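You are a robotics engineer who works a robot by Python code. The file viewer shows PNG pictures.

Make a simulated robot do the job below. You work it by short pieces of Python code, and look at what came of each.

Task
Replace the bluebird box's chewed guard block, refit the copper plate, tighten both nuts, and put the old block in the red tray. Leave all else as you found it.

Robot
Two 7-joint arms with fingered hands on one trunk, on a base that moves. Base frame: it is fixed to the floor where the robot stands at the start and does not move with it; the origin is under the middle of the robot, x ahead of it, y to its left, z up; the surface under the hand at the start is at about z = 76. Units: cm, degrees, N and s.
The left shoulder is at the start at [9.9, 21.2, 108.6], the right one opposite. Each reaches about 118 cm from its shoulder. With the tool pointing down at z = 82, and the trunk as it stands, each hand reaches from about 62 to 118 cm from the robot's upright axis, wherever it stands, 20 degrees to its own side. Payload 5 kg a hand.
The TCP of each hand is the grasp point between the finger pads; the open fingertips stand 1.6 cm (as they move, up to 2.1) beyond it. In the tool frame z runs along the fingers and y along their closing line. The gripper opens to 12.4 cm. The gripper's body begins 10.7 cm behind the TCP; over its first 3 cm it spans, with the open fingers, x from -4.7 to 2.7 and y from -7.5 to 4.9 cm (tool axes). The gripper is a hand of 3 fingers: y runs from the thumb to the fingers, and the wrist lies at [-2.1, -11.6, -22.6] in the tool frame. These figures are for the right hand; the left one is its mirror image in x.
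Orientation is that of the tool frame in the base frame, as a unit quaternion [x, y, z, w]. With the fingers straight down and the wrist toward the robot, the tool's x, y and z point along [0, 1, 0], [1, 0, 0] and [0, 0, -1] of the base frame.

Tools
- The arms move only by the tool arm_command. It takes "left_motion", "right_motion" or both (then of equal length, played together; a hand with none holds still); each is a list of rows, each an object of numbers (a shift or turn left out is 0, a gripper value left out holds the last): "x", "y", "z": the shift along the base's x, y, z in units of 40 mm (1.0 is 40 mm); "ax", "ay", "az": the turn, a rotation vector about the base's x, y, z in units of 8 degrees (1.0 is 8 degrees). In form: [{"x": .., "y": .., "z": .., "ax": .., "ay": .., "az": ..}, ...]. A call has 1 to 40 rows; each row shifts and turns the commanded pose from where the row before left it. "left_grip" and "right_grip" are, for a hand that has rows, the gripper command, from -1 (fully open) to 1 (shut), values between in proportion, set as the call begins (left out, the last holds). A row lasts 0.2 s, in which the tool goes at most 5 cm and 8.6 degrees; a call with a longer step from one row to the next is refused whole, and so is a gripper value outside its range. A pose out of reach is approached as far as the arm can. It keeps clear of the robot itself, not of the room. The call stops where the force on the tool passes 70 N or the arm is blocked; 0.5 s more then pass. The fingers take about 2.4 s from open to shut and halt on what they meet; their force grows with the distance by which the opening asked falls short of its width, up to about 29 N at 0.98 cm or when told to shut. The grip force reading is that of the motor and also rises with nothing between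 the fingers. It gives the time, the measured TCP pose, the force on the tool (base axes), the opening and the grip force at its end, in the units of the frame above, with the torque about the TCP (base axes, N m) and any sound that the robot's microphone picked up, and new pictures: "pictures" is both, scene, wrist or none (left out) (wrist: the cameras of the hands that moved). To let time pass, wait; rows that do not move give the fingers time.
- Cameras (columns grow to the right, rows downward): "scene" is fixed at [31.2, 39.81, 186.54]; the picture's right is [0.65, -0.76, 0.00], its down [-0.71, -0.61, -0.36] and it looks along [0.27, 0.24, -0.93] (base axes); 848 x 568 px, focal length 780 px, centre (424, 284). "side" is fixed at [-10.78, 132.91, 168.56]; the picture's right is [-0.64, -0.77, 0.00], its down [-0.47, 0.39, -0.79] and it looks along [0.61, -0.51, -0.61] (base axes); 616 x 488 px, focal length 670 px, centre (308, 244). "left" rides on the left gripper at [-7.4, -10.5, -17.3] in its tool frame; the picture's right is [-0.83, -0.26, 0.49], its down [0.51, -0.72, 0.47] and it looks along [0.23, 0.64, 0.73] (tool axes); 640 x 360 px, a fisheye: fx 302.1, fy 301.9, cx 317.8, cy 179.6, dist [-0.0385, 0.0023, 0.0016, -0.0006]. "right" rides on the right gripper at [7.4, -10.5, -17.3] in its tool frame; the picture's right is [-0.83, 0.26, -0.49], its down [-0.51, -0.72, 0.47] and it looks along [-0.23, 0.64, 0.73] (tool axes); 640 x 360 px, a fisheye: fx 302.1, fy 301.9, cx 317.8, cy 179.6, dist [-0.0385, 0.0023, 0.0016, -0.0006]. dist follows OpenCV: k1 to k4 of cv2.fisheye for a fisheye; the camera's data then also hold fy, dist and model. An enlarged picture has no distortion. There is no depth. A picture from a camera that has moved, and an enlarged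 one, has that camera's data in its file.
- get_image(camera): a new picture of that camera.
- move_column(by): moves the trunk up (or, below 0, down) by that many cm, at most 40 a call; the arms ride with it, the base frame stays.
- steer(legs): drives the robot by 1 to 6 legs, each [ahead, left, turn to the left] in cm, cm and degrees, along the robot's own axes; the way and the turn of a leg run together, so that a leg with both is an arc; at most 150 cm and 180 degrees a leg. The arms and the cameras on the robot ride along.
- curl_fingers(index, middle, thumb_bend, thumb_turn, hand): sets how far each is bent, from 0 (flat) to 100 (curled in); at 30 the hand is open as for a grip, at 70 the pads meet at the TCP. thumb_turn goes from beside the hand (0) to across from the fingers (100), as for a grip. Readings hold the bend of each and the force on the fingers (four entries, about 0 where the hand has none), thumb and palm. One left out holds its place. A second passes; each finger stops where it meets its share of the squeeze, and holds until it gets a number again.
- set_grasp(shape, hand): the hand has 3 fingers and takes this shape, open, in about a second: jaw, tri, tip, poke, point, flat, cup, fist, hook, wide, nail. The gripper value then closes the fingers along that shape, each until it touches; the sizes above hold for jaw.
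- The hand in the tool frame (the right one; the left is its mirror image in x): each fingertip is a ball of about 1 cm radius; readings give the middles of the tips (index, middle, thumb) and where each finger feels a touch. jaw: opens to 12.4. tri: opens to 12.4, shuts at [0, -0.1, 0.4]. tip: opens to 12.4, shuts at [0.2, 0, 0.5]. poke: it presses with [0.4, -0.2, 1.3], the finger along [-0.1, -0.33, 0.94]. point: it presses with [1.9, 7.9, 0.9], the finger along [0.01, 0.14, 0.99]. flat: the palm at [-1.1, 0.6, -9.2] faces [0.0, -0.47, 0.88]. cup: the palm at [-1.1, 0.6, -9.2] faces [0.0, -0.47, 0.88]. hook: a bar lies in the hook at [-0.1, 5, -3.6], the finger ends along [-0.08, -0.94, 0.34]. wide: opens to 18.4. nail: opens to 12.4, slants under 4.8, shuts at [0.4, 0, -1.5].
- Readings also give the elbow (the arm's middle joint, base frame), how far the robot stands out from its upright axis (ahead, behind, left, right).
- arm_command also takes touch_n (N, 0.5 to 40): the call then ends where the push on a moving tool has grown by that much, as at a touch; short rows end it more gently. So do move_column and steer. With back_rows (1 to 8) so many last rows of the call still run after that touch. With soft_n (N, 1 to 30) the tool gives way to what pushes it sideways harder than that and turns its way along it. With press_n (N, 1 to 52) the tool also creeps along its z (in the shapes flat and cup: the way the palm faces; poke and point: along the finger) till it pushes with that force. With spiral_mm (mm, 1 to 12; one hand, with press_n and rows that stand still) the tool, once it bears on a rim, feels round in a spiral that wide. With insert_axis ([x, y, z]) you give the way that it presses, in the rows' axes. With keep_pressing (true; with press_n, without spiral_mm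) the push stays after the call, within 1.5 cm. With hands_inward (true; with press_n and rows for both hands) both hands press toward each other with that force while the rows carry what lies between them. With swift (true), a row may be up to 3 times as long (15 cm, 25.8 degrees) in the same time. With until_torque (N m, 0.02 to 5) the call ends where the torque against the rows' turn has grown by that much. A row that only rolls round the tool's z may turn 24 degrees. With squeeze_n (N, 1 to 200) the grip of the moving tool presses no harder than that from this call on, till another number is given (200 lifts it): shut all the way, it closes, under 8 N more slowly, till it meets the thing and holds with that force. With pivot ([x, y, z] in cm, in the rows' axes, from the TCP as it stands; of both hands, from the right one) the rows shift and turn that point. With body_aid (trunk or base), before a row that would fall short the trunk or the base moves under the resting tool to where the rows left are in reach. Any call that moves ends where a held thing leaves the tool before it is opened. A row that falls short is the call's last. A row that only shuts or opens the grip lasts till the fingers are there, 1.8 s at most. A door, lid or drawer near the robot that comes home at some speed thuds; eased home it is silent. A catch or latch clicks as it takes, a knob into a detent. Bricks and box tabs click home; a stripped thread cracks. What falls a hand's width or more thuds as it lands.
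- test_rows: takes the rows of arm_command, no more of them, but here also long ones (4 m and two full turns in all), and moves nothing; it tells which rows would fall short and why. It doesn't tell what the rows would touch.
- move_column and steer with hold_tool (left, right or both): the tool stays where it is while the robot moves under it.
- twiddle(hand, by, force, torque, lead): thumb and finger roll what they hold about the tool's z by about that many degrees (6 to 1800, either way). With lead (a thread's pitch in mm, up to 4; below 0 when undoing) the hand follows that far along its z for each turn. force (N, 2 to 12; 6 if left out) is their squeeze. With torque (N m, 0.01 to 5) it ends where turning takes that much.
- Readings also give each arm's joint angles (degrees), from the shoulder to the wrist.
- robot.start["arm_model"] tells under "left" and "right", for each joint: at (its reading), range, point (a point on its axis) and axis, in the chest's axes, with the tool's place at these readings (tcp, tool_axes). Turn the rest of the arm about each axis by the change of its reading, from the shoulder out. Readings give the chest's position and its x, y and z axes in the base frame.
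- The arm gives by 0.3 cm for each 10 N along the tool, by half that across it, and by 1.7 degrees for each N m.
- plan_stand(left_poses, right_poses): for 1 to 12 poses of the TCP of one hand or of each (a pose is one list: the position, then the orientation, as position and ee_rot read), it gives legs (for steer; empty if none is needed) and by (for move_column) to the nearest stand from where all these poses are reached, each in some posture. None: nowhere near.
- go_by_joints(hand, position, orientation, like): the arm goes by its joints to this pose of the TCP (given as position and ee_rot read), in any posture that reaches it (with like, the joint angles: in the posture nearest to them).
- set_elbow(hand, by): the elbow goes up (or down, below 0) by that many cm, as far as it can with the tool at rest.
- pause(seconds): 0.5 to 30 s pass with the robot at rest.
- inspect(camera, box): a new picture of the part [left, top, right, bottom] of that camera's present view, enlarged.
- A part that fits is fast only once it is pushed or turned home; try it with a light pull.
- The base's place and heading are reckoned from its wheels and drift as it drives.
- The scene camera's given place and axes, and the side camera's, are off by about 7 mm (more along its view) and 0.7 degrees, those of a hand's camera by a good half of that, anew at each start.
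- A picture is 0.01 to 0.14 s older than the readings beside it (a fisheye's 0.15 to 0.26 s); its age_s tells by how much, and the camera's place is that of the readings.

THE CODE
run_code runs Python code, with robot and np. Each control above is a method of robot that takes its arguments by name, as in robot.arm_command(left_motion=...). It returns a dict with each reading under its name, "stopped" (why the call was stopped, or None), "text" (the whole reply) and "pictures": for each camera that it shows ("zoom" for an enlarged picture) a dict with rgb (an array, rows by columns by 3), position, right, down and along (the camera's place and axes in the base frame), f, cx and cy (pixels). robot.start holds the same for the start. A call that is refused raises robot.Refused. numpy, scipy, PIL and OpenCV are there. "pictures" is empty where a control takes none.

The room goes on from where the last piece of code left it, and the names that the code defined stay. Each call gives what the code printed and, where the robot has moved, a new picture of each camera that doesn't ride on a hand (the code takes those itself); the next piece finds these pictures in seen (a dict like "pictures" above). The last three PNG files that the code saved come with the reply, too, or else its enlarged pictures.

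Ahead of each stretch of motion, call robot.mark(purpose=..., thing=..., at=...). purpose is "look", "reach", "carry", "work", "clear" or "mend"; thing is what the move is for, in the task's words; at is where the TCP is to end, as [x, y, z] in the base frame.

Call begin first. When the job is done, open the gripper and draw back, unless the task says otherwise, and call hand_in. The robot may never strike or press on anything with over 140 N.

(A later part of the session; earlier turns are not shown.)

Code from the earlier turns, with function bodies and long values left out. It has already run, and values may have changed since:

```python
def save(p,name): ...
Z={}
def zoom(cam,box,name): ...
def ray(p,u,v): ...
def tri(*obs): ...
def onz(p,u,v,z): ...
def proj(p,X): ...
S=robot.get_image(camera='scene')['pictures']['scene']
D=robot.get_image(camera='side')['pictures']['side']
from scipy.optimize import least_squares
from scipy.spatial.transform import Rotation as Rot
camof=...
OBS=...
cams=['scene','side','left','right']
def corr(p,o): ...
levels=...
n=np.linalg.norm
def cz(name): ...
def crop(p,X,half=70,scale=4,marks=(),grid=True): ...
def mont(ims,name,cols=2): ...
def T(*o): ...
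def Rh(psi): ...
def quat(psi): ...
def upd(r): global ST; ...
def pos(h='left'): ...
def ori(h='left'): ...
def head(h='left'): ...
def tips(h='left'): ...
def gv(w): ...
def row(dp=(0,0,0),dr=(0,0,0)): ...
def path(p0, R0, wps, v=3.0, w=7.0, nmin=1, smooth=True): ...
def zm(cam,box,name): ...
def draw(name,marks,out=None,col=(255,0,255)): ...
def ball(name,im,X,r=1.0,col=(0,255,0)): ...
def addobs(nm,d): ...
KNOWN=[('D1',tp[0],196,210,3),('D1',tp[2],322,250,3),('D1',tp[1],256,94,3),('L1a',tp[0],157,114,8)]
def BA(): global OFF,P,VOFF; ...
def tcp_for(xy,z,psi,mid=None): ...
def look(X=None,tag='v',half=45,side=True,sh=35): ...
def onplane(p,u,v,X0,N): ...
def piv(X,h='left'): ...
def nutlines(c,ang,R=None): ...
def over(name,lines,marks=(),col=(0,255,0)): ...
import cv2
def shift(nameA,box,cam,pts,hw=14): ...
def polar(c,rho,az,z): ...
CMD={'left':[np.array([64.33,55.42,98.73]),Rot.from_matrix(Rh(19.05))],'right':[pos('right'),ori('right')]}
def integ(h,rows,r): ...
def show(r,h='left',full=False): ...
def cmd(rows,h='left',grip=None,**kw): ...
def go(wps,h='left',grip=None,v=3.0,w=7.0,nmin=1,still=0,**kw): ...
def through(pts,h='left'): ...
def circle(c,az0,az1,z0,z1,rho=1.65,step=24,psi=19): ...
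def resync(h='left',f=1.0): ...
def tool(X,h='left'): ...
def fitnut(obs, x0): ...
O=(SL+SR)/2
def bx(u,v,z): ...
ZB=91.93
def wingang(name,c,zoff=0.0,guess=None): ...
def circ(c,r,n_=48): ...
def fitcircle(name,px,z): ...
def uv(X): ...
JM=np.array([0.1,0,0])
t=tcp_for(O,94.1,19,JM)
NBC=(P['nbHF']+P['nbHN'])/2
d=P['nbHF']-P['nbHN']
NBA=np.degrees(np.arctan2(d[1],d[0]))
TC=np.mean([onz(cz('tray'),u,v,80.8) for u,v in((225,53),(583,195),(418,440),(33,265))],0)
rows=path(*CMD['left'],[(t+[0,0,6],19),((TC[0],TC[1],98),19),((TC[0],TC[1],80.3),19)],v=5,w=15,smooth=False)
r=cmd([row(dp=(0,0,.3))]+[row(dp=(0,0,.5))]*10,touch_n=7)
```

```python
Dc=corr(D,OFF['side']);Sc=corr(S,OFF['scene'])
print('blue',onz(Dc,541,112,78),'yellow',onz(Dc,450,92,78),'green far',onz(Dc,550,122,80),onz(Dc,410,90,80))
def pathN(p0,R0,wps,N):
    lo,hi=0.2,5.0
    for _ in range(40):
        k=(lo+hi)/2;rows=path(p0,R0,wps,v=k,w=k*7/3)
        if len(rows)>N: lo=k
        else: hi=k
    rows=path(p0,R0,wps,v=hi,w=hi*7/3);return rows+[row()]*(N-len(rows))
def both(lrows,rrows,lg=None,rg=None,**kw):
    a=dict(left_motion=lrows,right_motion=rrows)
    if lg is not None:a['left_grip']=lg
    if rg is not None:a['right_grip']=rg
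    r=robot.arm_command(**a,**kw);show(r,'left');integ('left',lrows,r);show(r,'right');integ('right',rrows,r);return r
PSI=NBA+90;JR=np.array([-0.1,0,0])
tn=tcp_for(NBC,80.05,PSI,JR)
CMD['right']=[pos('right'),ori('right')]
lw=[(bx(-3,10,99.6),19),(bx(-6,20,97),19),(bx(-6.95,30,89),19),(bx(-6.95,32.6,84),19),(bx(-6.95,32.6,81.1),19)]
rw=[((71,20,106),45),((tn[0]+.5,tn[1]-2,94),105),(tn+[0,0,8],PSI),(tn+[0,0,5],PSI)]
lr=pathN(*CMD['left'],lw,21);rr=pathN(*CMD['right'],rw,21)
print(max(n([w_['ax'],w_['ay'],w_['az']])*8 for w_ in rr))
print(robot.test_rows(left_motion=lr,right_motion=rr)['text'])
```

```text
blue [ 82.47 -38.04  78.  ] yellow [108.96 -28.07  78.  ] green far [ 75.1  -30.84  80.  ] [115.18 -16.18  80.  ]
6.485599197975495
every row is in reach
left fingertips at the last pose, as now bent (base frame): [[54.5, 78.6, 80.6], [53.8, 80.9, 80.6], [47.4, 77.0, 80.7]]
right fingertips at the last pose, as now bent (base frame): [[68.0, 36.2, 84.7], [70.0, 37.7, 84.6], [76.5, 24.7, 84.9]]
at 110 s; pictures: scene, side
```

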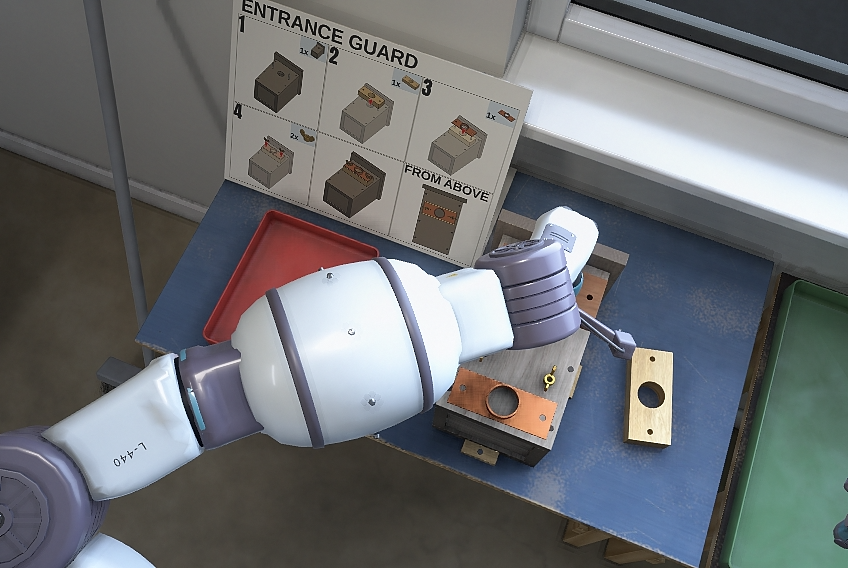

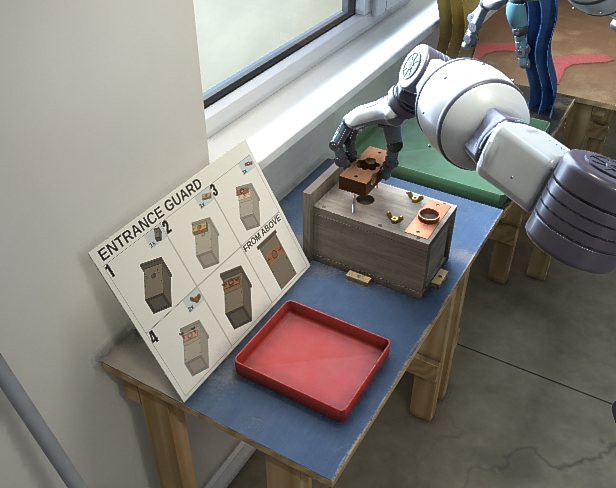

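```python
robot.mark(purpose='carry',thing='old block',at=list(bx(-6.95,32.6,80.3)))
r=go(lw,v=3.2)
r=cmd([row(dp=(0,0,-.15))]*10,touch_n=3)
look(X=pos()+[0,0,-1.0],tag='g26',half=120,sh=70)
```

```text
t 114.0 stop None pos [50.91 78.24 81.04] head 18.8 F [0.2, -0.5, -1.9] mF None T [0.01, -0.03, 0.01] w 5.14 g 13.8 ff [8.9, 4.7, 0.0, 0.0, 13.4, 0.1] touch [[-0.74, 2.7, 0.45], [1.58, 2.84, 0.52], [0.05, -2.95, 0.43]]
    err [-0.16 -0.04 -0.06] [-0.19  0.13 -0.2 ]
t 115.9 stop stopped in row 7 (left hand): the force on the tool changed by as much as was asked; the commanded pose now lies on the row's line, as far along as the tool got pos [50.92 78.26 80.45] head 18.8 F [0.1, 1.1, -0.6] mF None T [0.03, 0.02, -0.01] w 5.2 g 13.9 ff [8.0, 6.0, 0.0, 0.0, 13.8, 0.0] touch [[-0.91, 2.76, 0.44], [1.46, 2.87, 0.49], [-0.05, -3.06, 0.33]]
    ["stopped in row 7 (left hand): the force on the tool changed by as much as was asked; the commanded pose now lies on the row's line, as far along as the tool got"]
at 116 s; pictures: scene, side, g26L.png, g26D.png
```

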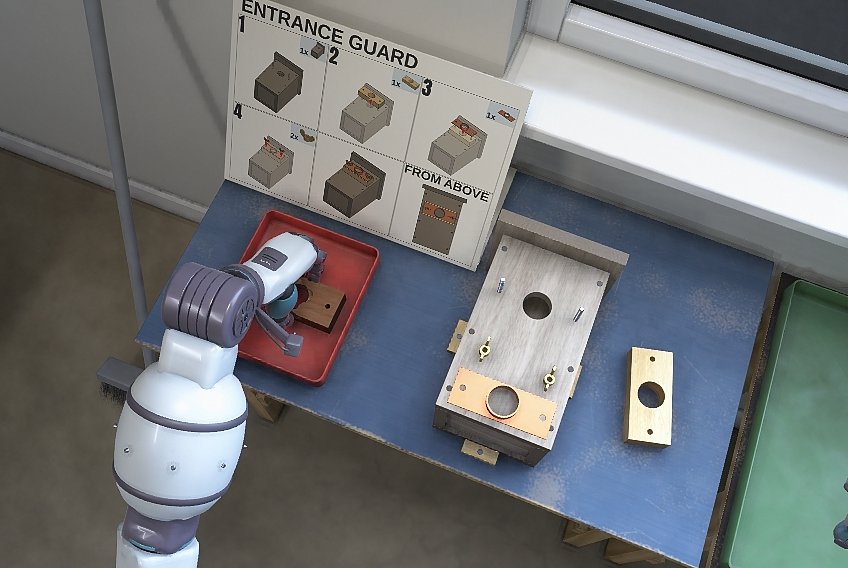

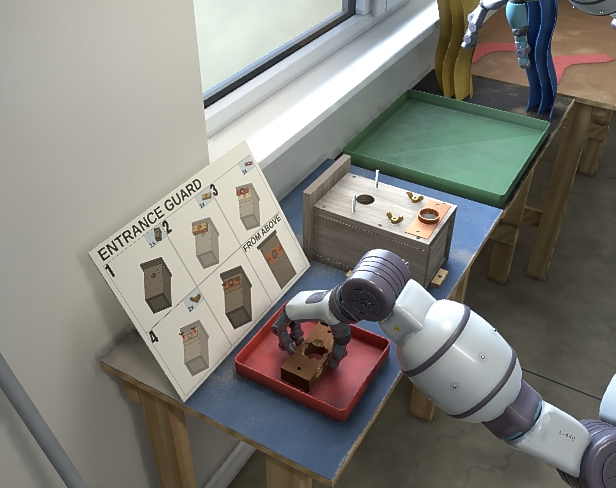

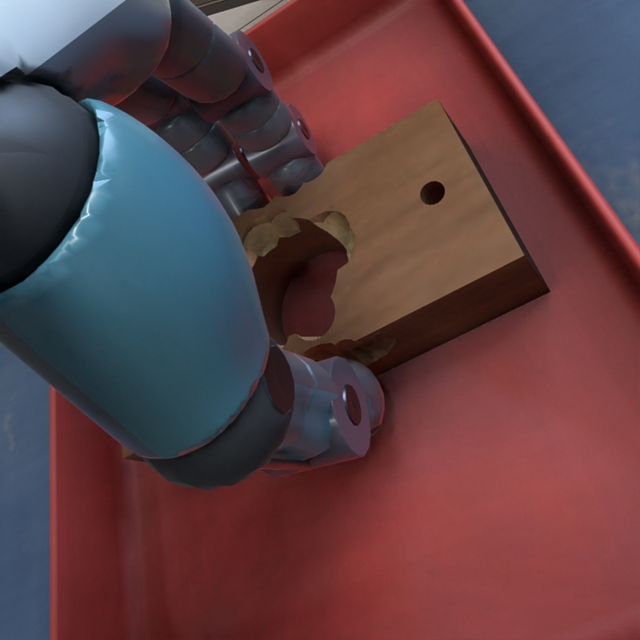

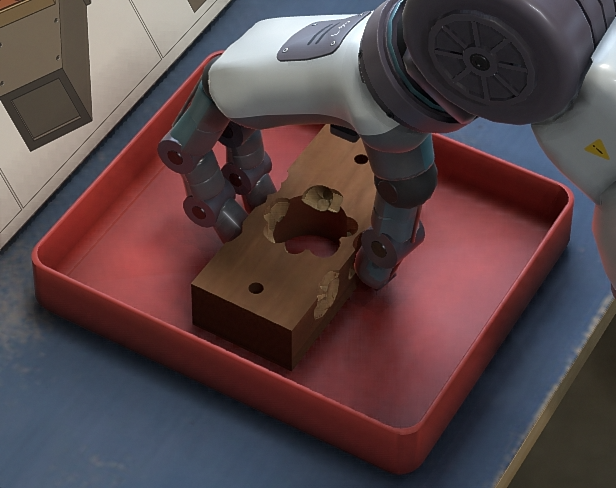

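```python
robot.mark(purpose='clear',thing='old block',at=list(pos()+[0,0,6]))
r=cmd([row()]*3+[row(dp=(0,0,.6))]+[row(dp=(0,0,1.8))]*3,grip=gv(7.8))
zm('scene',[470,230,620,360],'A2');zm('side',[320,150,420,230],'C2')
robot.mark(purpose='reach',thing='new guard block',at=list(tn))
r=go(rw,h='right',grip=gv(7.6),v=3.2,w=7.5,still=3)
print(r['right_elbow'],r['right_joint angles'],r['right_fingertips'])
def look(X=None,tag='v',half=45,side=True,sh=35,h='left'):
    X=pos(h)+[0,0,-.5] if X is None else np.array(X)
    M=ori(h).as_matrix();m=np.array([1 if h=='left' else -1,1,1])
    d=(M.T@(X-pos(h)))*m-np.array([-7.4,-10.5,-17.3])
    cam=np.array([[-0.83,-0.26,0.49],[0.51,-0.72,0.47],[0.23,0.64,0.73]])@d;cam[0]*=m[0]
    th=np.arctan2(n(cam[:2]),cam[2]);q=np.array([317.8,179.6])+302*th*(1-.0385*th*th)*cam[:2]/n(cam[:2])
    u,v=int(np.clip(q[0],half,640-half)),int(np.clip(q[1],half,360-half))
    zm(h,[u-half,v-half,u+half,v+half],tag+'L')
    if side:
        q=proj(corr(D,OFF['side']),X);u,v=int(q[0]),int(q[1])
        zm('side',[u-int(sh*1.26),v-sh,u+int(sh*1.26),v+sh],tag+'D')
look(X=NBC,tag='r1',half=110,side=False,h='right')
draw('r1L',[P[k] for k in P if k.startswith('nb')])
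```

```text
t 118.8 stop None pos [51.03 78.27 86.58] head 18.8 F [0.2, 0.1, 0.1] mF None T [-0.01, 0.01, 0.0] w 7.72 g 0.0 ff [0.0, 0.0, 0.1, 0.0, 0.0, 0.0] touch None
    err [0.11 0.01 0.13] [0. 0. 0.]
t 123.2 stop None pos [72.5  30.81 85.07] head 122.5 F [0.3, -0.6, 1.2] mF [-0.32, -0.07, -0.01] T [0.0, 0.02, 0.01] w 7.56 g 0.1 ff [0.0, 0.0, 0.0, 0.0, 0.0, 0.0] touch None
    err [ 0.01 -0.01  0.02] [-0.08 -0.14 -0.19]
[57.38, -15.24, 103.9] [119.1, -2.9, -79.9, 61.0, 111.0, -77.2, -61.9] [[0.86, 4.74, 0.49], [-1.53, 4.77, 0.52], [0.05, -4.84, 0.34]]
at 123 s; pictures: scene, side, A2.png, C2.png, r1L.png
```

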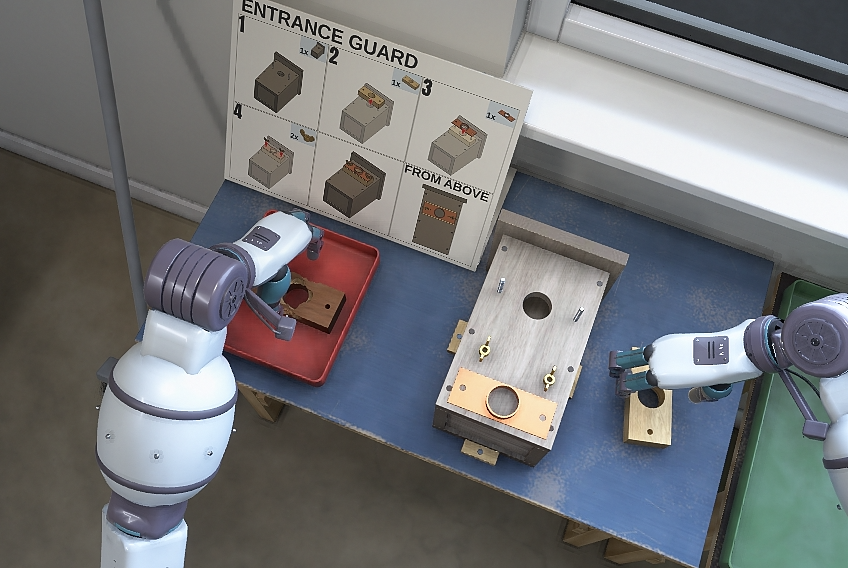

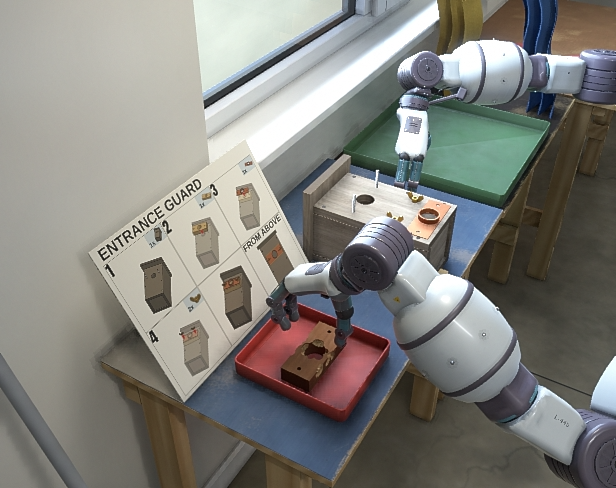

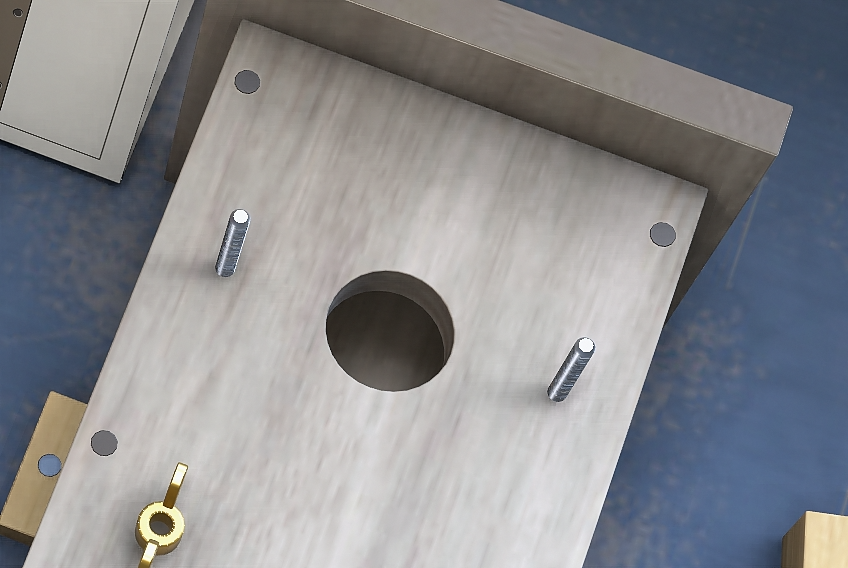

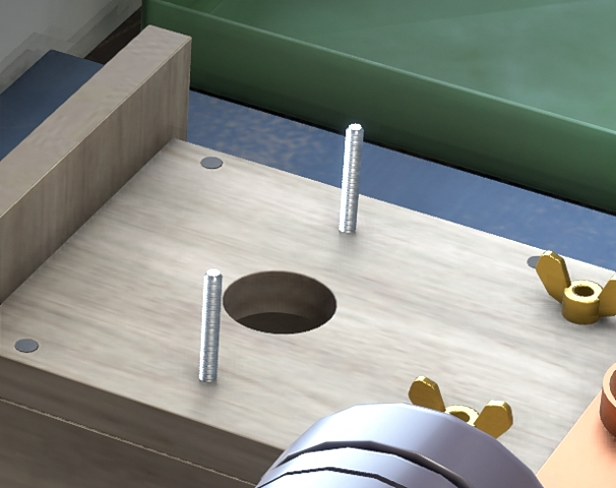

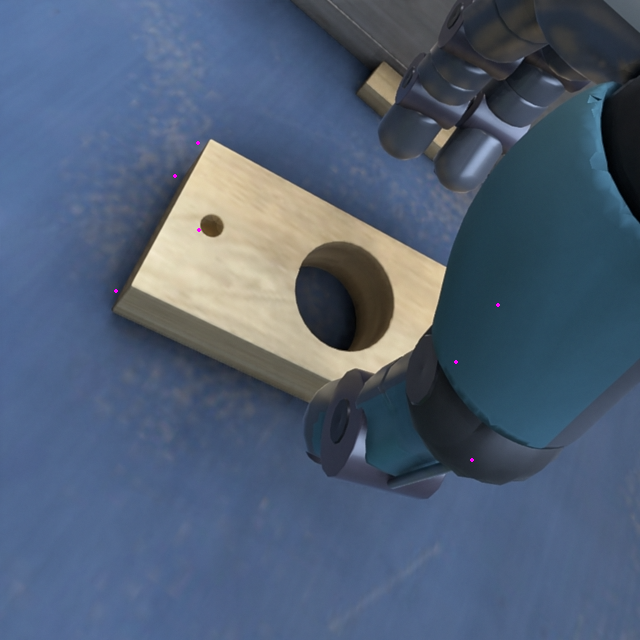

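```python
R1=robot.get_image(camera='right')['pictures']['right']
zm('right',[165,170,265,270],'r1a');zm('right',[280,120,380,220],'r1b');zm('scene',[600,335,740,435],'r1s')
ims=[]
for nm in('r1a','r1b'):
    im=over(nm,[],[P[k] for k in P if k.startswith('nb')])
    for t_ in tips('right'): ball(nm,im,t_)
    ims.append(im)
mont(ims,'a.png')
im=over('r1s',[])
for t_ in tips('right'): ball('r1s',im,t_)
im.save('b.png');save(R1,'c.png')
```

```text
at 123 s; pictures: a.png, b.png, c.png
```

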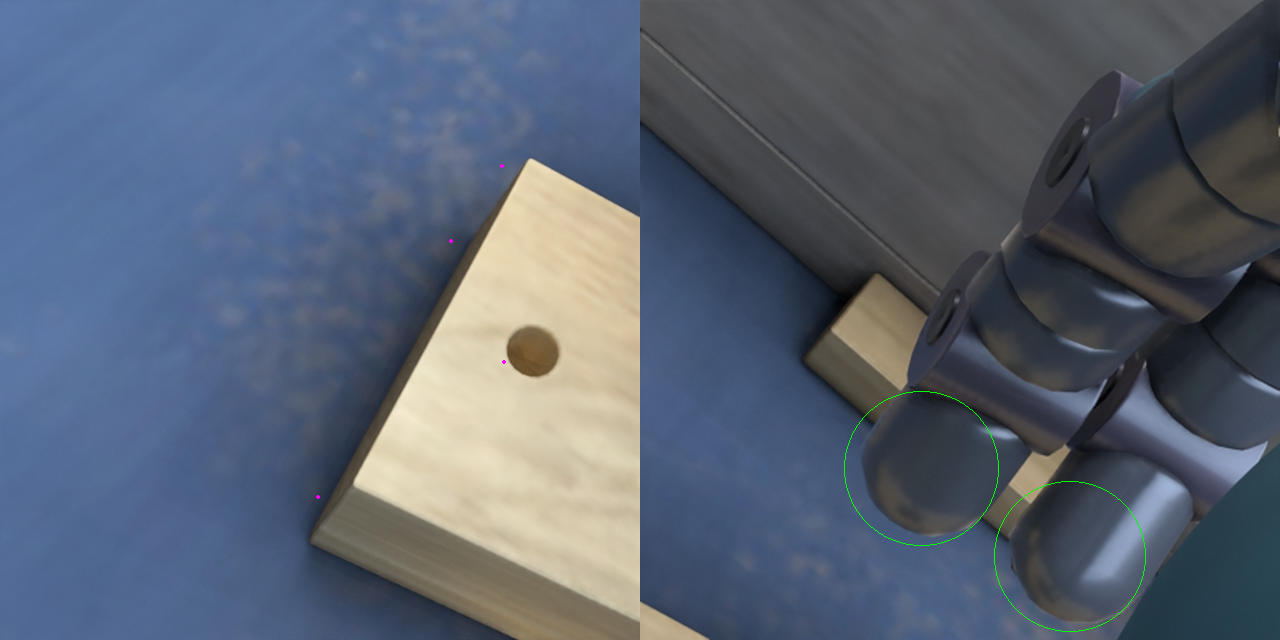

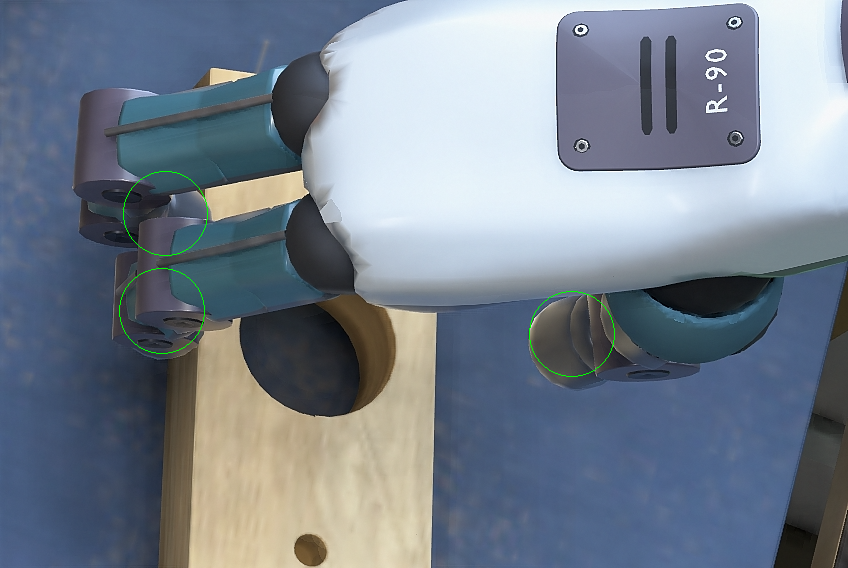

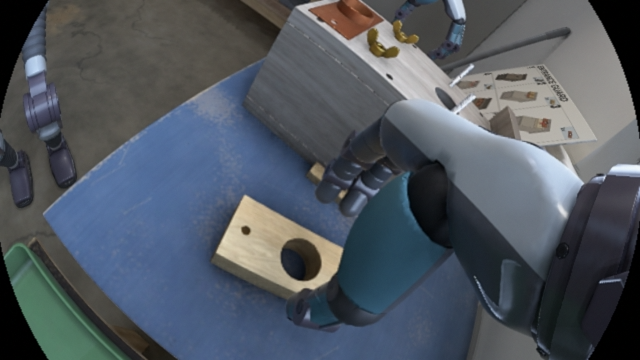

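```python
def boxshift(pa=None,verbose=True):
    # box translation from template shifts in the fixed cameras
    out=[]
    for nm,box,cam,pts in(('A',[470,230,620,360],'scene',{'nailFL':(245,78),'nailFR':(660,231),'nailL2':(102,439)}),('C',[320,150,420,230],'side',{'nailFL':(23,346),'nailFR':(207,163),'nailL2':(365,460),'nailR2':(535,263)})):
        p=robot.inspect(camera=cam,box=box)['pictures']['zoom'];hw=15
        g0=cv2.cvtColor(np.asarray(Z[nm]['rgb']).astype(np.uint8),cv2.COLOR_RGB2GRAY).astype(np.float32);g1=cv2.cvtColor(np.asarray(p['rgb']).astype(np.uint8),cv2.COLOR_RGB2GRAY).astype(np.float32)
        for k,(u,v) in pts.items():
            t_=g0[v-hw:v+hw+1,u-hw:u+hw+1];w_=g1[v-hw-8:v+hw+9,u-hw-8:u+hw+9]
            m=cv2.matchTemplate(w_,t_,cv2.TM_CCOEFF_NORMED);j,i=np.unravel_index(m.argmax(),m.shape)
            f=lambda a,b,c:.5*(a-c)/(a-2*b+c)
            if 0<i<16 and 0<j<16 and m.max()>.8:
                du,dv=i-8+f(*m[j,i-1:i+2]),j-8+f(*m[j-1:j+2,i])
                d=onz(cz(nm),u+du,v+dv,ZB)-onz(cz(nm),u,v,ZB);out.append(d)
                if verbose: print(cam,k,np.round(d[:2],3).tolist(),round(float(m.max()),2))
    return np.mean(out,0) if out else None
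BOXS=boxshift();print(BOXS)
zm('right',[430,50,490,115],'r1c');zm('right',[290,0,390,60],'r1d')
mont([over('r1c',[],[P[k]+BOXS for k in P]),over('r1d',[],[P[k]+BOXS for k in P])],'a.png')
```

```text
scene nailFL [-0.041, -0.114] 0.9
scene nailFR [-0.052, -0.121] 0.83
scene nailL2 [-0.047, -0.113] 0.89
side nailFL [-0.037, -0.12] 0.95
side nailFR [-0.043, -0.122] 0.96
[-0.04 -0.12  0.  ]
at 123 s; pictures: r1c.png, r1d.png, a.png
```

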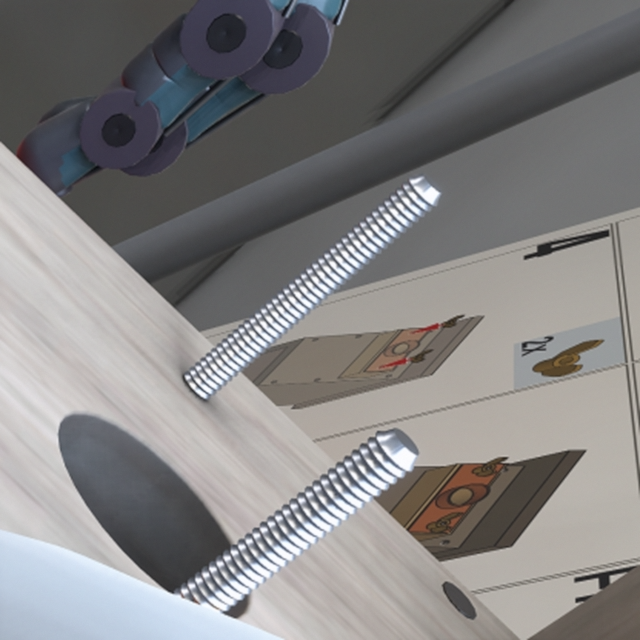

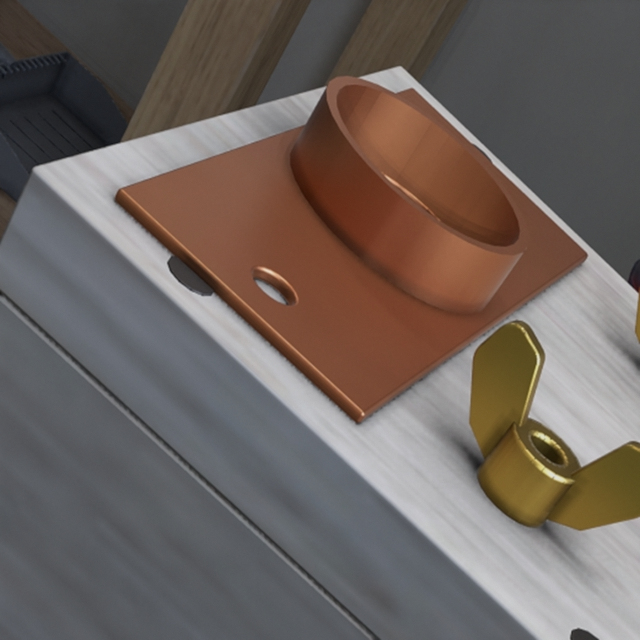

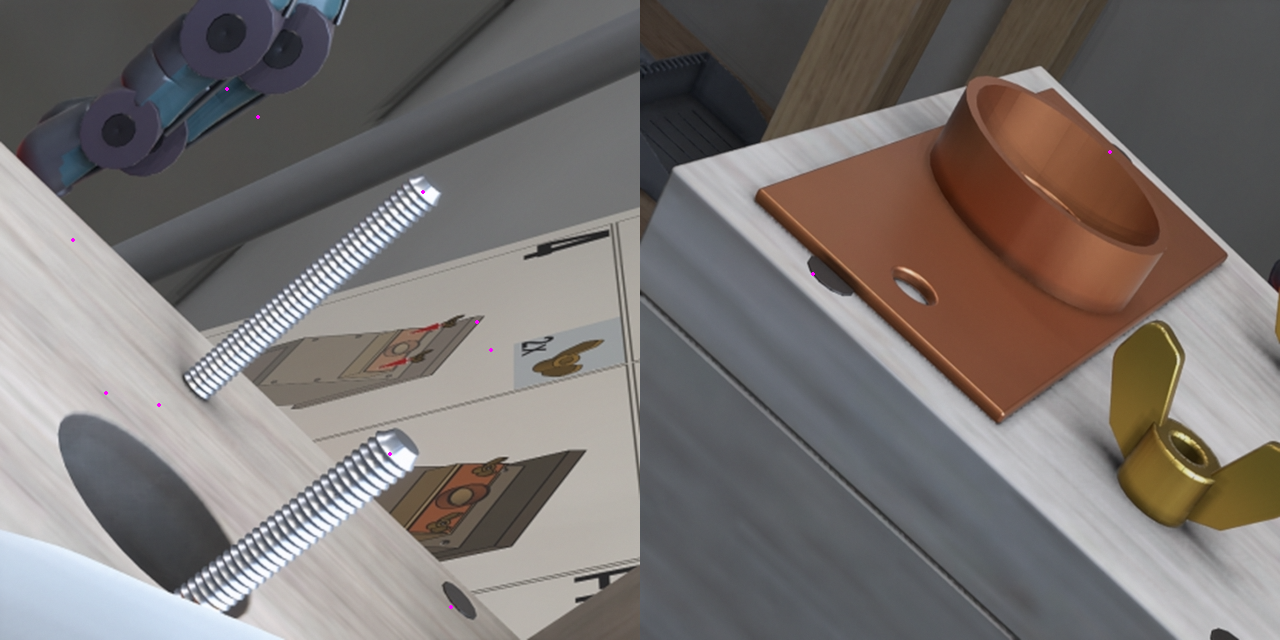

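```python
WS={'r1c':BOXS.copy(),'r1d':BOXS.copy(),'g20L':BOXS.copy(),'g24L':BOXS.copy()}
addobs('r1c',dict(studL=(432,187),studR=(407,443),nailFL=(459,600)));addobs('r1d',dict(nailR3=(192,274)))
addobs('r1a',dict(nbHN=(533,351),nbNL=(531,158),nbNR=(354,485)))
addobs('g20L',dict(studR=(544,166),nailFR=(560,17)));addobs('g24L',dict(studR=(506,140),nailFR=(529,10)))
tr=tips('right')
KNOWN+=[('r1b',tr[1],290,467,5),('r1b',tr[0],441,553,5)]
def BA(sp=.04):
    global OFF,P,VOFF
    names=list(OBS);used=set(n_ for k in names for n_,_,_ in OBS[k])|set(k[0] for k in KNOWN)
    key=lambda n_: (camof[n_],)+tuple(np.round(Z[n_]['position'],1))
    views=sorted(set(key(n_) for n_ in used if camof[n_] in('left','right')))
    nv=len(views);b=24+6*nv
    x0=np.concatenate([OFF[c] for c in cams]+[np.zeros(6*nv)]+[P[k] if k in P else tri(*[(cz(n_),u,v) for n_,u,v in OBS[k]])[0] for k in names])
    def res(x):
        off={c:x[6*i:6*i+6] for i,c in enumerate(cams)}
        vo={v_:x[24+6*i:30+6*i] for i,v_ in enumerate(views)}
        Q={n_:corr(Z[n_],off[camof[n_]]+vo.get(key(n_),0)) for n_ in used}
        Pp={k:x[b+3*i:b+3+3*i] for i,k in enumerate(names)}
        r=[]
        for k in names:
            for n_,u,v in OBS[k]: r+=list((proj(Q[n_],Pp[k]+WS.get(n_,0))-[u,v])/1.2)
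        for n_,X,u,v,s_ in KNOWN:
            q=corr(Z[n_],off[camof[n_]]) if camof[n_] in('left','right') else Q[n_]
            r+=list((proj(q,X)-[u,v])/s_)
        for c in cams:
            s=np.array([.45,.45,.8,.45,.45,.45])*(1 if c in('scene','side') else .55)
            r+=list(off[c]/s)
        for v_ in views: r+=list(vo[v_]/np.array([sp,sp,sp,.12,.12,.12]))
        for l in levels:
            z=np.array([Pp[k][2] for k in l]); r+=list((z-z.mean())/.02)
        return np.array(r)
    s=least_squares(res,x0,loss='soft_l1',f_scale=2)
    OFF={c:s.x[6*i:6*i+6] for i,c in enumerate(cams)}
    P={k:s.x[b+3*i:b+3+3*i] for i,k in enumerate(names)}
    print('rms',np.sqrt(np.mean(s.fun**2)))
    for c in cams: print(c,OFF[c])
    for v_,o in zip(views,s.x[24:b].reshape(-1,6)): print(v_[0],np.array(v_[1:]),o)
BA(.07)
for k in('studL','studR','pNL','pNR','bNL','bNLb','nailL2','nbHF','nbHN','nbNLb'): print(k,P[k])
print(onz(cz('r1a'),533,351,P['nbHN'][2]),P['nbHN'])
```

```text
rms 2.7210328386582985
scene [ 0.25  0.52  0.15  0.61  1.01 -0.29]
side [0.31 0.35 0.3  0.12 0.41 0.18]
left [ 0.02  0.19  0.77 -0.19 -0.01  0.1 ]
right [-0.19 -0.25 -0.26  0.08  0.18  0.45]
left [ 43.7  48.7 132.4] [ 0.02  0.01  0.   -0.01  0.01  0.06]
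left [ 58.9  44.1 117.8] [-0.    0.05  0.01 -0.08  0.03 -0.03]
left [ 60.4  38.9 113.9] [-0.01  0.    0.01 -0.01 -0.02  0.  ]
left [ 60.8  39.3 111.3] [ 0.02 -0.02 -0.01  0.04  0.   -0.01]
left [ 74.4  44.4 114. ] [-0.05 -0.03  0.01  0.03 -0.04  0.02]
right [ 57.6  20.4 131. ] [ 0.02 -0.01  0.04  0.02  0.04  0.01]
right [ 71.8  18.1 102.4] [-0.03 -0.01 -0.02  0.    0.    0.06]
studL [66.56 54.76 96.03]
studR [69.9  44.97 96.08]
pNL [64.   55.12 95.03]
pNR [68.07 43.09 95.17]
bNL [63.35 55.13 94.97]
bNLb [63.37 55.13 92.05]
nailL2 [59.94 54.02 92.  ]
nbHF [76.89 33.81 80.86]
nbHN [68.15 28.21 80.87]
nbNLb [65.46 29.85 77.98]
[68.17 28.24 80.87] [68.15 28.21 80.87]
at 123 s; pictures: none, as the robot has not moved
```

```python
for k in OBS:
    for n_,u,v in OBS[k]:
        e=proj(cz(n_),P[k]+WS.get(n_,0))-[u,v]
        if n(e)>3.5: print(k,n_,e)
for n_,X,u,v,s_ in KNOWN: print(n_,proj(cz(n_),X)-[u,v])
```

```text
studL L1a [1.5  4.89]
studL g2Ls [-6.41 -4.38]
studR L1b [0.62 4.84]
nailFL L1a [0.75 3.77]
nailR2 Rz3 [ 4.71 -0.58]
nailR2 L1b [0.71 4.34]
nbHN Rz2 [ 3.32 -1.28]
nbNR Rz2 [ 2.65 -2.39]
nbNL Rz2 [ 3.47 -1.79]
nbNLb Rz2 [ 3.13 -1.67]
bFR Rz3 [ 3.93 -0.16]
bFR L1b [0.41 3.88]
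bNL L1a [0.53 4.58]
bFL L1a [1.47 5.26]
bFL g2Ls [-6.23 -4.  ]
pNL L1a [1.   5.36]
pFL L1a [-0.42  5.95]
pFL g2Ls [-5.06 -3.33]
pNR Rz3 [ 3.49 -1.05]
D1 [0.78 2.07]
D1 [0.58 0.31]
D1 [ 2.54 -0.09]
L1a [4.03 0.91]
r1b [156.57  86.82]
r1b [-141.73  -86.31]
at 123 s; pictures: none, as the robot has not moved
```

```python
KNOWN=KNOWN[:-2]+[('r1b',tr[0],290,467,5),('r1b',tr[1],441,553,5)]
BA(.07)
for k in('studL','studR','pNL','pNR','bNL','bNLb','nailL2','nbHF','nbHN','nbNLb'): print(k,P[k])
SL=P['studL']+BOXS;SR=P['studR']+BOXS;O=(SL+SR)/2;ZB=P['nailL2'][2]
d=SL-SR;print('stud line',np.degrees(np.arctan2(d[1],d[0]))-90,n(d))
NBC=(P['nbHF']+P['nbHN'])/2;d=P['nbHF']-P['nbHN'];NBA=np.degrees(np.arctan2(d[1],d[0]));print(NBC,NBA,n(d))
PSI=NBA+90
tn=tcp_for(NBC,P['nbNLb'][2]+2.15,PSI,JR)
robot.mark(purpose='reach',thing='new guard block',at=list(tn))
r=go([(tn,PSI+.15)],h='right',v=1.2,grip=gv(7.1),touch_n=4)
if not r['stopped']:
    r=cmd([row()]*3,h='right',grip=1,squeeze_n=16)
    print(r['right_fingertips'])
    look(X=NBC+[-3,-2,0],tag='r2',half=75,side=False,h='right')
    draw('r2L',[P[k] for k in P if k.startswith('nb')])
    zm('scene',[600,335,740,455],'r2s')
```

```text
rms 0.5213802627836993
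scene [ 0.25  0.52  0.15  0.61  1.01 -0.32]
side [0.36 0.37 0.33 0.14 0.39 0.16]
left [ 0.01  0.18  0.77 -0.2  -0.02  0.06]
right [-0.11 -0.24 -0.25  0.11  0.18  0.44]
left [ 43.7  48.7 132.4] [ 0.02  0.01  0.   -0.01  0.01  0.05]
left [ 58.9  44.1 117.8] [-0.    0.05  0.01 -0.09  0.02 -0.04]
left [ 60.4  38.9 113.9] [-0.01 -0.    0.01 -0.01 -0.02  0.  ]
left [ 60.8  39.3 111.3] [ 0.01 -0.02 -0.01  0.04  0.   -0.01]
left [ 74.4  44.4 114. ] [-0.04 -0.03  0.01  0.03 -0.04  0.02]
right [ 57.6  20.4 131. ] [-0.01 -0.02  0.03  0.03 -0.01  0.03]
right [ 71.8  18.1 102.4] [-0.06 -0.01 -0.04  0.   -0.02  0.05]
studL [66.56 54.76 96.05]
studR [69.92 44.98 96.09]
pNL [64.   55.12 95.04]
pNR [68.08 43.09 95.18]
bNL [63.36 55.14 94.99]
bNLb [63.38 55.13 92.06]
nailL2 [59.95 54.02 92.01]
nbHF [76.91 33.82 80.89]
nbHN [68.17 28.22 80.89]
nbNLb [65.48 29.85 78.01]
stud line 18.924940619497903 10.342885875347228
[72.54 31.02 80.89] 32.67937534222866 10.378541242153316
t 125.5 stop None pos [72.58 30.99 80.18] head 123.0 F [-0.1, 0.5, -0.6] mF None T [0.0, 0.01, 0.01] w 7.13 g 0.0 ff [0.1, 0.0, 0.1, 0.0, 0.1, 0.0] touch None
    err [0.13 0.02 0.02] [-0.11 -0.03  0.16]
t 127.3 stop None pos [72.57 30.99 80.23] head 123.0 F [-0.1, -0.1, 0.6] mF [-0.02, -0.01, 0.03] T [0.01, 0.0, 0.03] w 5.13 g 16.0 ff [9.3, 5.9, 0.1, 0.0, 15.1, 0.0] touch [[0.85, 2.72, 0.54], [-1.6, 2.73, 0.46], [-0.01, -3.0, 0.3]]
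    err [0.12 0.02 0.07] [-0.08 -0.14  0.16]
[[0.96, 3.39, 0.49], [-1.52, 3.53, 0.46], [-0.01, -3.81, 0.26]]
at 127 s; pictures: scene, side, r2L.png, r2s.png
```

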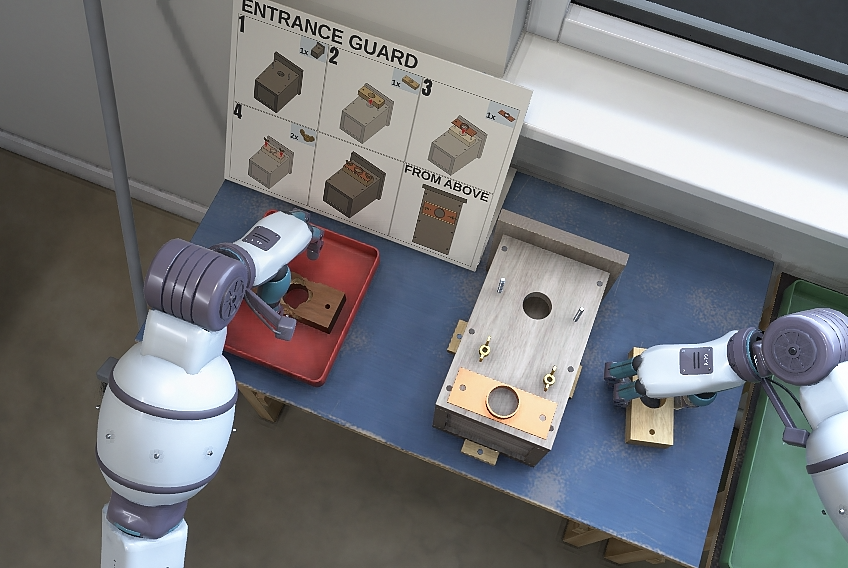

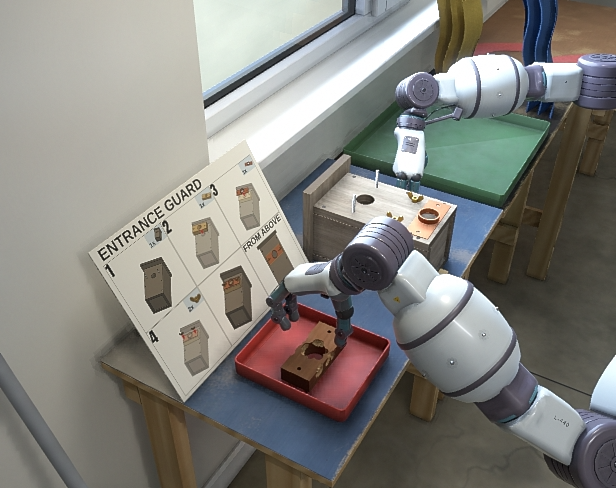

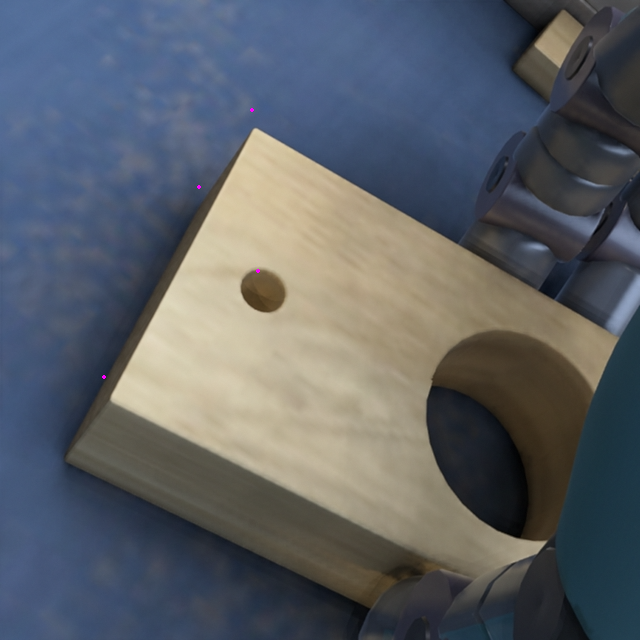

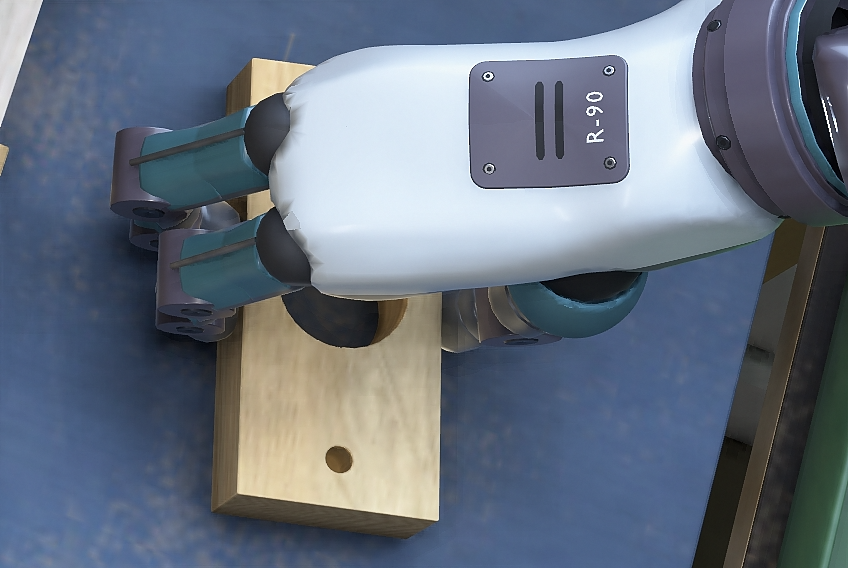

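```python
BL,BW,BH,HS=13.11,5.76,2.9,5.18
BM=dict(hN=(HS,0,BH),NL=(BL/2,-BW/2,BH),NR=(BL/2,BW/2,BH),NRb=(BL/2,BW/2,0),NLb=(BL/2,-BW/2,0),hF=(-HS,0,BH),FL=(-BL/2,-BW/2,BH),FR=(-BL/2,BW/2,BH),FRb=(-BL/2,BW/2,0),FLb=(-BL/2,-BW/2,0))
def fitblock(obs,x0,free=(0,1,2,3,4,5),model=BM):
    x0=np.array(x0,float);free=list(free)
    def pose(y):
        x=x0.copy();x[free]=y;return x,Rot.from_euler('ZYX',x[3:],degrees=True)
    def res(y):
        x,R=pose(y);return np.concatenate([proj(cz(nm),R.apply(model[k])+x[:3])-[u,v] for nm,k,u,v in obs])
    s=least_squares(res,x0[free]);x,R=pose(s.x);print('  res',s.fun);return x,R
ob=[('r2L','hN',264,290),('r2L','NL',254,128),('r2L','NR',110,402),('r2L','NRb',66,462)]
x,Rb=fitblock(ob,[*NBC[:2],78.0,NBA+180,0,0],free=(0,1,3));print(x)
x2,_=fitblock(ob,[*NBC[:2],78.0,NBA+180,0,0],free=(0,1,2,3));print(x2)
obs_=[('r2s','hN',339,459),('r2s','NL',237,494),('r2s','NR',439,520),('r2s','FL',252,58),('r2s','NLb',211,511)]
x3,Rb3=fitblock(obs_,[*NBC[:2],78.0,NBA+180,0,0],free=(0,1,3));print(x3)
xm=(x+x3)/2;Rb=Rot.from_euler('ZYX',xm[3:],degrees=True)
BT=tool(xm[:3],'right');BR=ori('right').inv()*Rb
print('block bottom centre in tool',BT,'axis',BR.as_matrix()[:,0],BR.as_matrix()[:,2])
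Rgoal=Rot.from_euler('z',108.95,degrees=True)*BR.inv()
def blk_tcp(z): return np.array([O[0],O[1],z])-Rgoal.apply(BT)
hov=blk_tcp(96.07+.6)
robot.mark(purpose='carry',thing='new guard block',at=list(blk_tcp(ZB)))
c=CMD['right'][0]
wp=[(c+[0,0,4],PSI),(c+[-.3,.5,16],85),((71.5,35,100.3),60),(hov+[.3,-2,1.4],Rot.from_euler('z',4,degrees=True)*Rgoal),(hov,Rgoal)]
rows=path(*CMD['right'],wp,v=2.8,w=7)
print(len(rows),robot.test_rows(right_motion=rows+[row(dp=(0,0,-4.7))])['text'])
```

```text
res [-0.08  1.14  0.01 -0.99  1.49  0.5  -1.54 -0.84]
[ 72.82  30.98  78.   213.8    0.     0.  ]
  res [-0.24  1.21 -0.12 -0.7   1.57  0.4  -1.41 -1.01]
[ 72.82  30.99  77.97 213.8    0.     0.  ]
  res [ 0.05  0.08  0.19 -0.96 -0.13  0.37 -0.18 -0.09  0.07  0.61]
[ 72.66  30.82  78.   213.2    0.     0.  ]
block bottom centre in tool [-0.09 -0.16  2.23] axis [ 1.   -0.01 -0.  ] [-0. -0. -1.]
18 every row is in reach
right fingertips at the last pose, as now bent (base frame): [[71.4, 51.8, 93.8], [72.2, 49.5, 93.8], [64.8, 48.6, 94.0]]
at 127 s; pictures: scene, side
```

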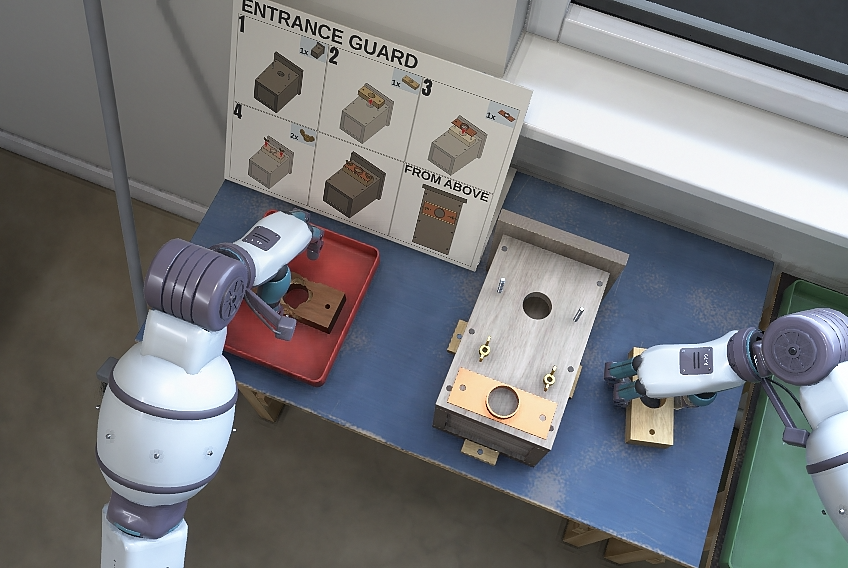

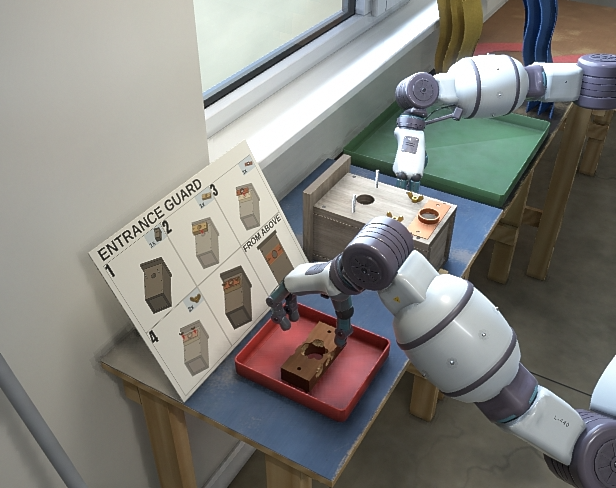

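```python
r=cmd(rows+[row()]*3,h='right')
def blines(x,R):
    c=np.array([(sx*BL/2,sy*BW/2,0) for sx,sy in((1,1),(1,-1),(-1,-1),(-1,1),(1,1))])
    Ls=[c,c+[0,0,BH]]+[np.array([q,q+[0,0,BH]]) for q in c[:4]]+[circ((s_*HS,0,BH),.4,16) for s_ in(1,-1)]+[circ((0,0,BH),1.915)]
    return [R.apply(L)+x[:3] for L in Ls]
xb=pos('right')+ori('right').apply(BT);Rb=ori('right')*BR
look(X=SL+[0,0,1],tag='r3',half=75,side=False,h='right')
zm('side',[320,135,420,215],'r3D');zm('scene',[470,210,620,340],'r3S')
for nm in('r3L','r3D','r3S'): over(nm,blines(xb,Rb),[SL,SR]+[P[k]+BOXS for k in P if k.startswith('nail')]).save(nm+'o.png')
```

```text
t 131.8 stop None pos [68.63 49.84 98.9 ] head 18.5 F [-0.3, -0.1, -1.1] mF [0.22, 0.25, -0.77] T [0.02, -0.02, 0.02] w 5.13 g 15.4 ff [9.7, 5.4, 0.0, 0.0, 15.2, 0.0] touch [[0.86, 2.79, 0.44], [-1.57, 2.7, 0.49], [-0.04, -2.94, 0.31]]
    err [ 0.3  -0.06  0.  ] [0.09 0.05 0.04]
at 132 s; pictures: scene, side, r3Lo.png, r3Do.png, r3So.png
```

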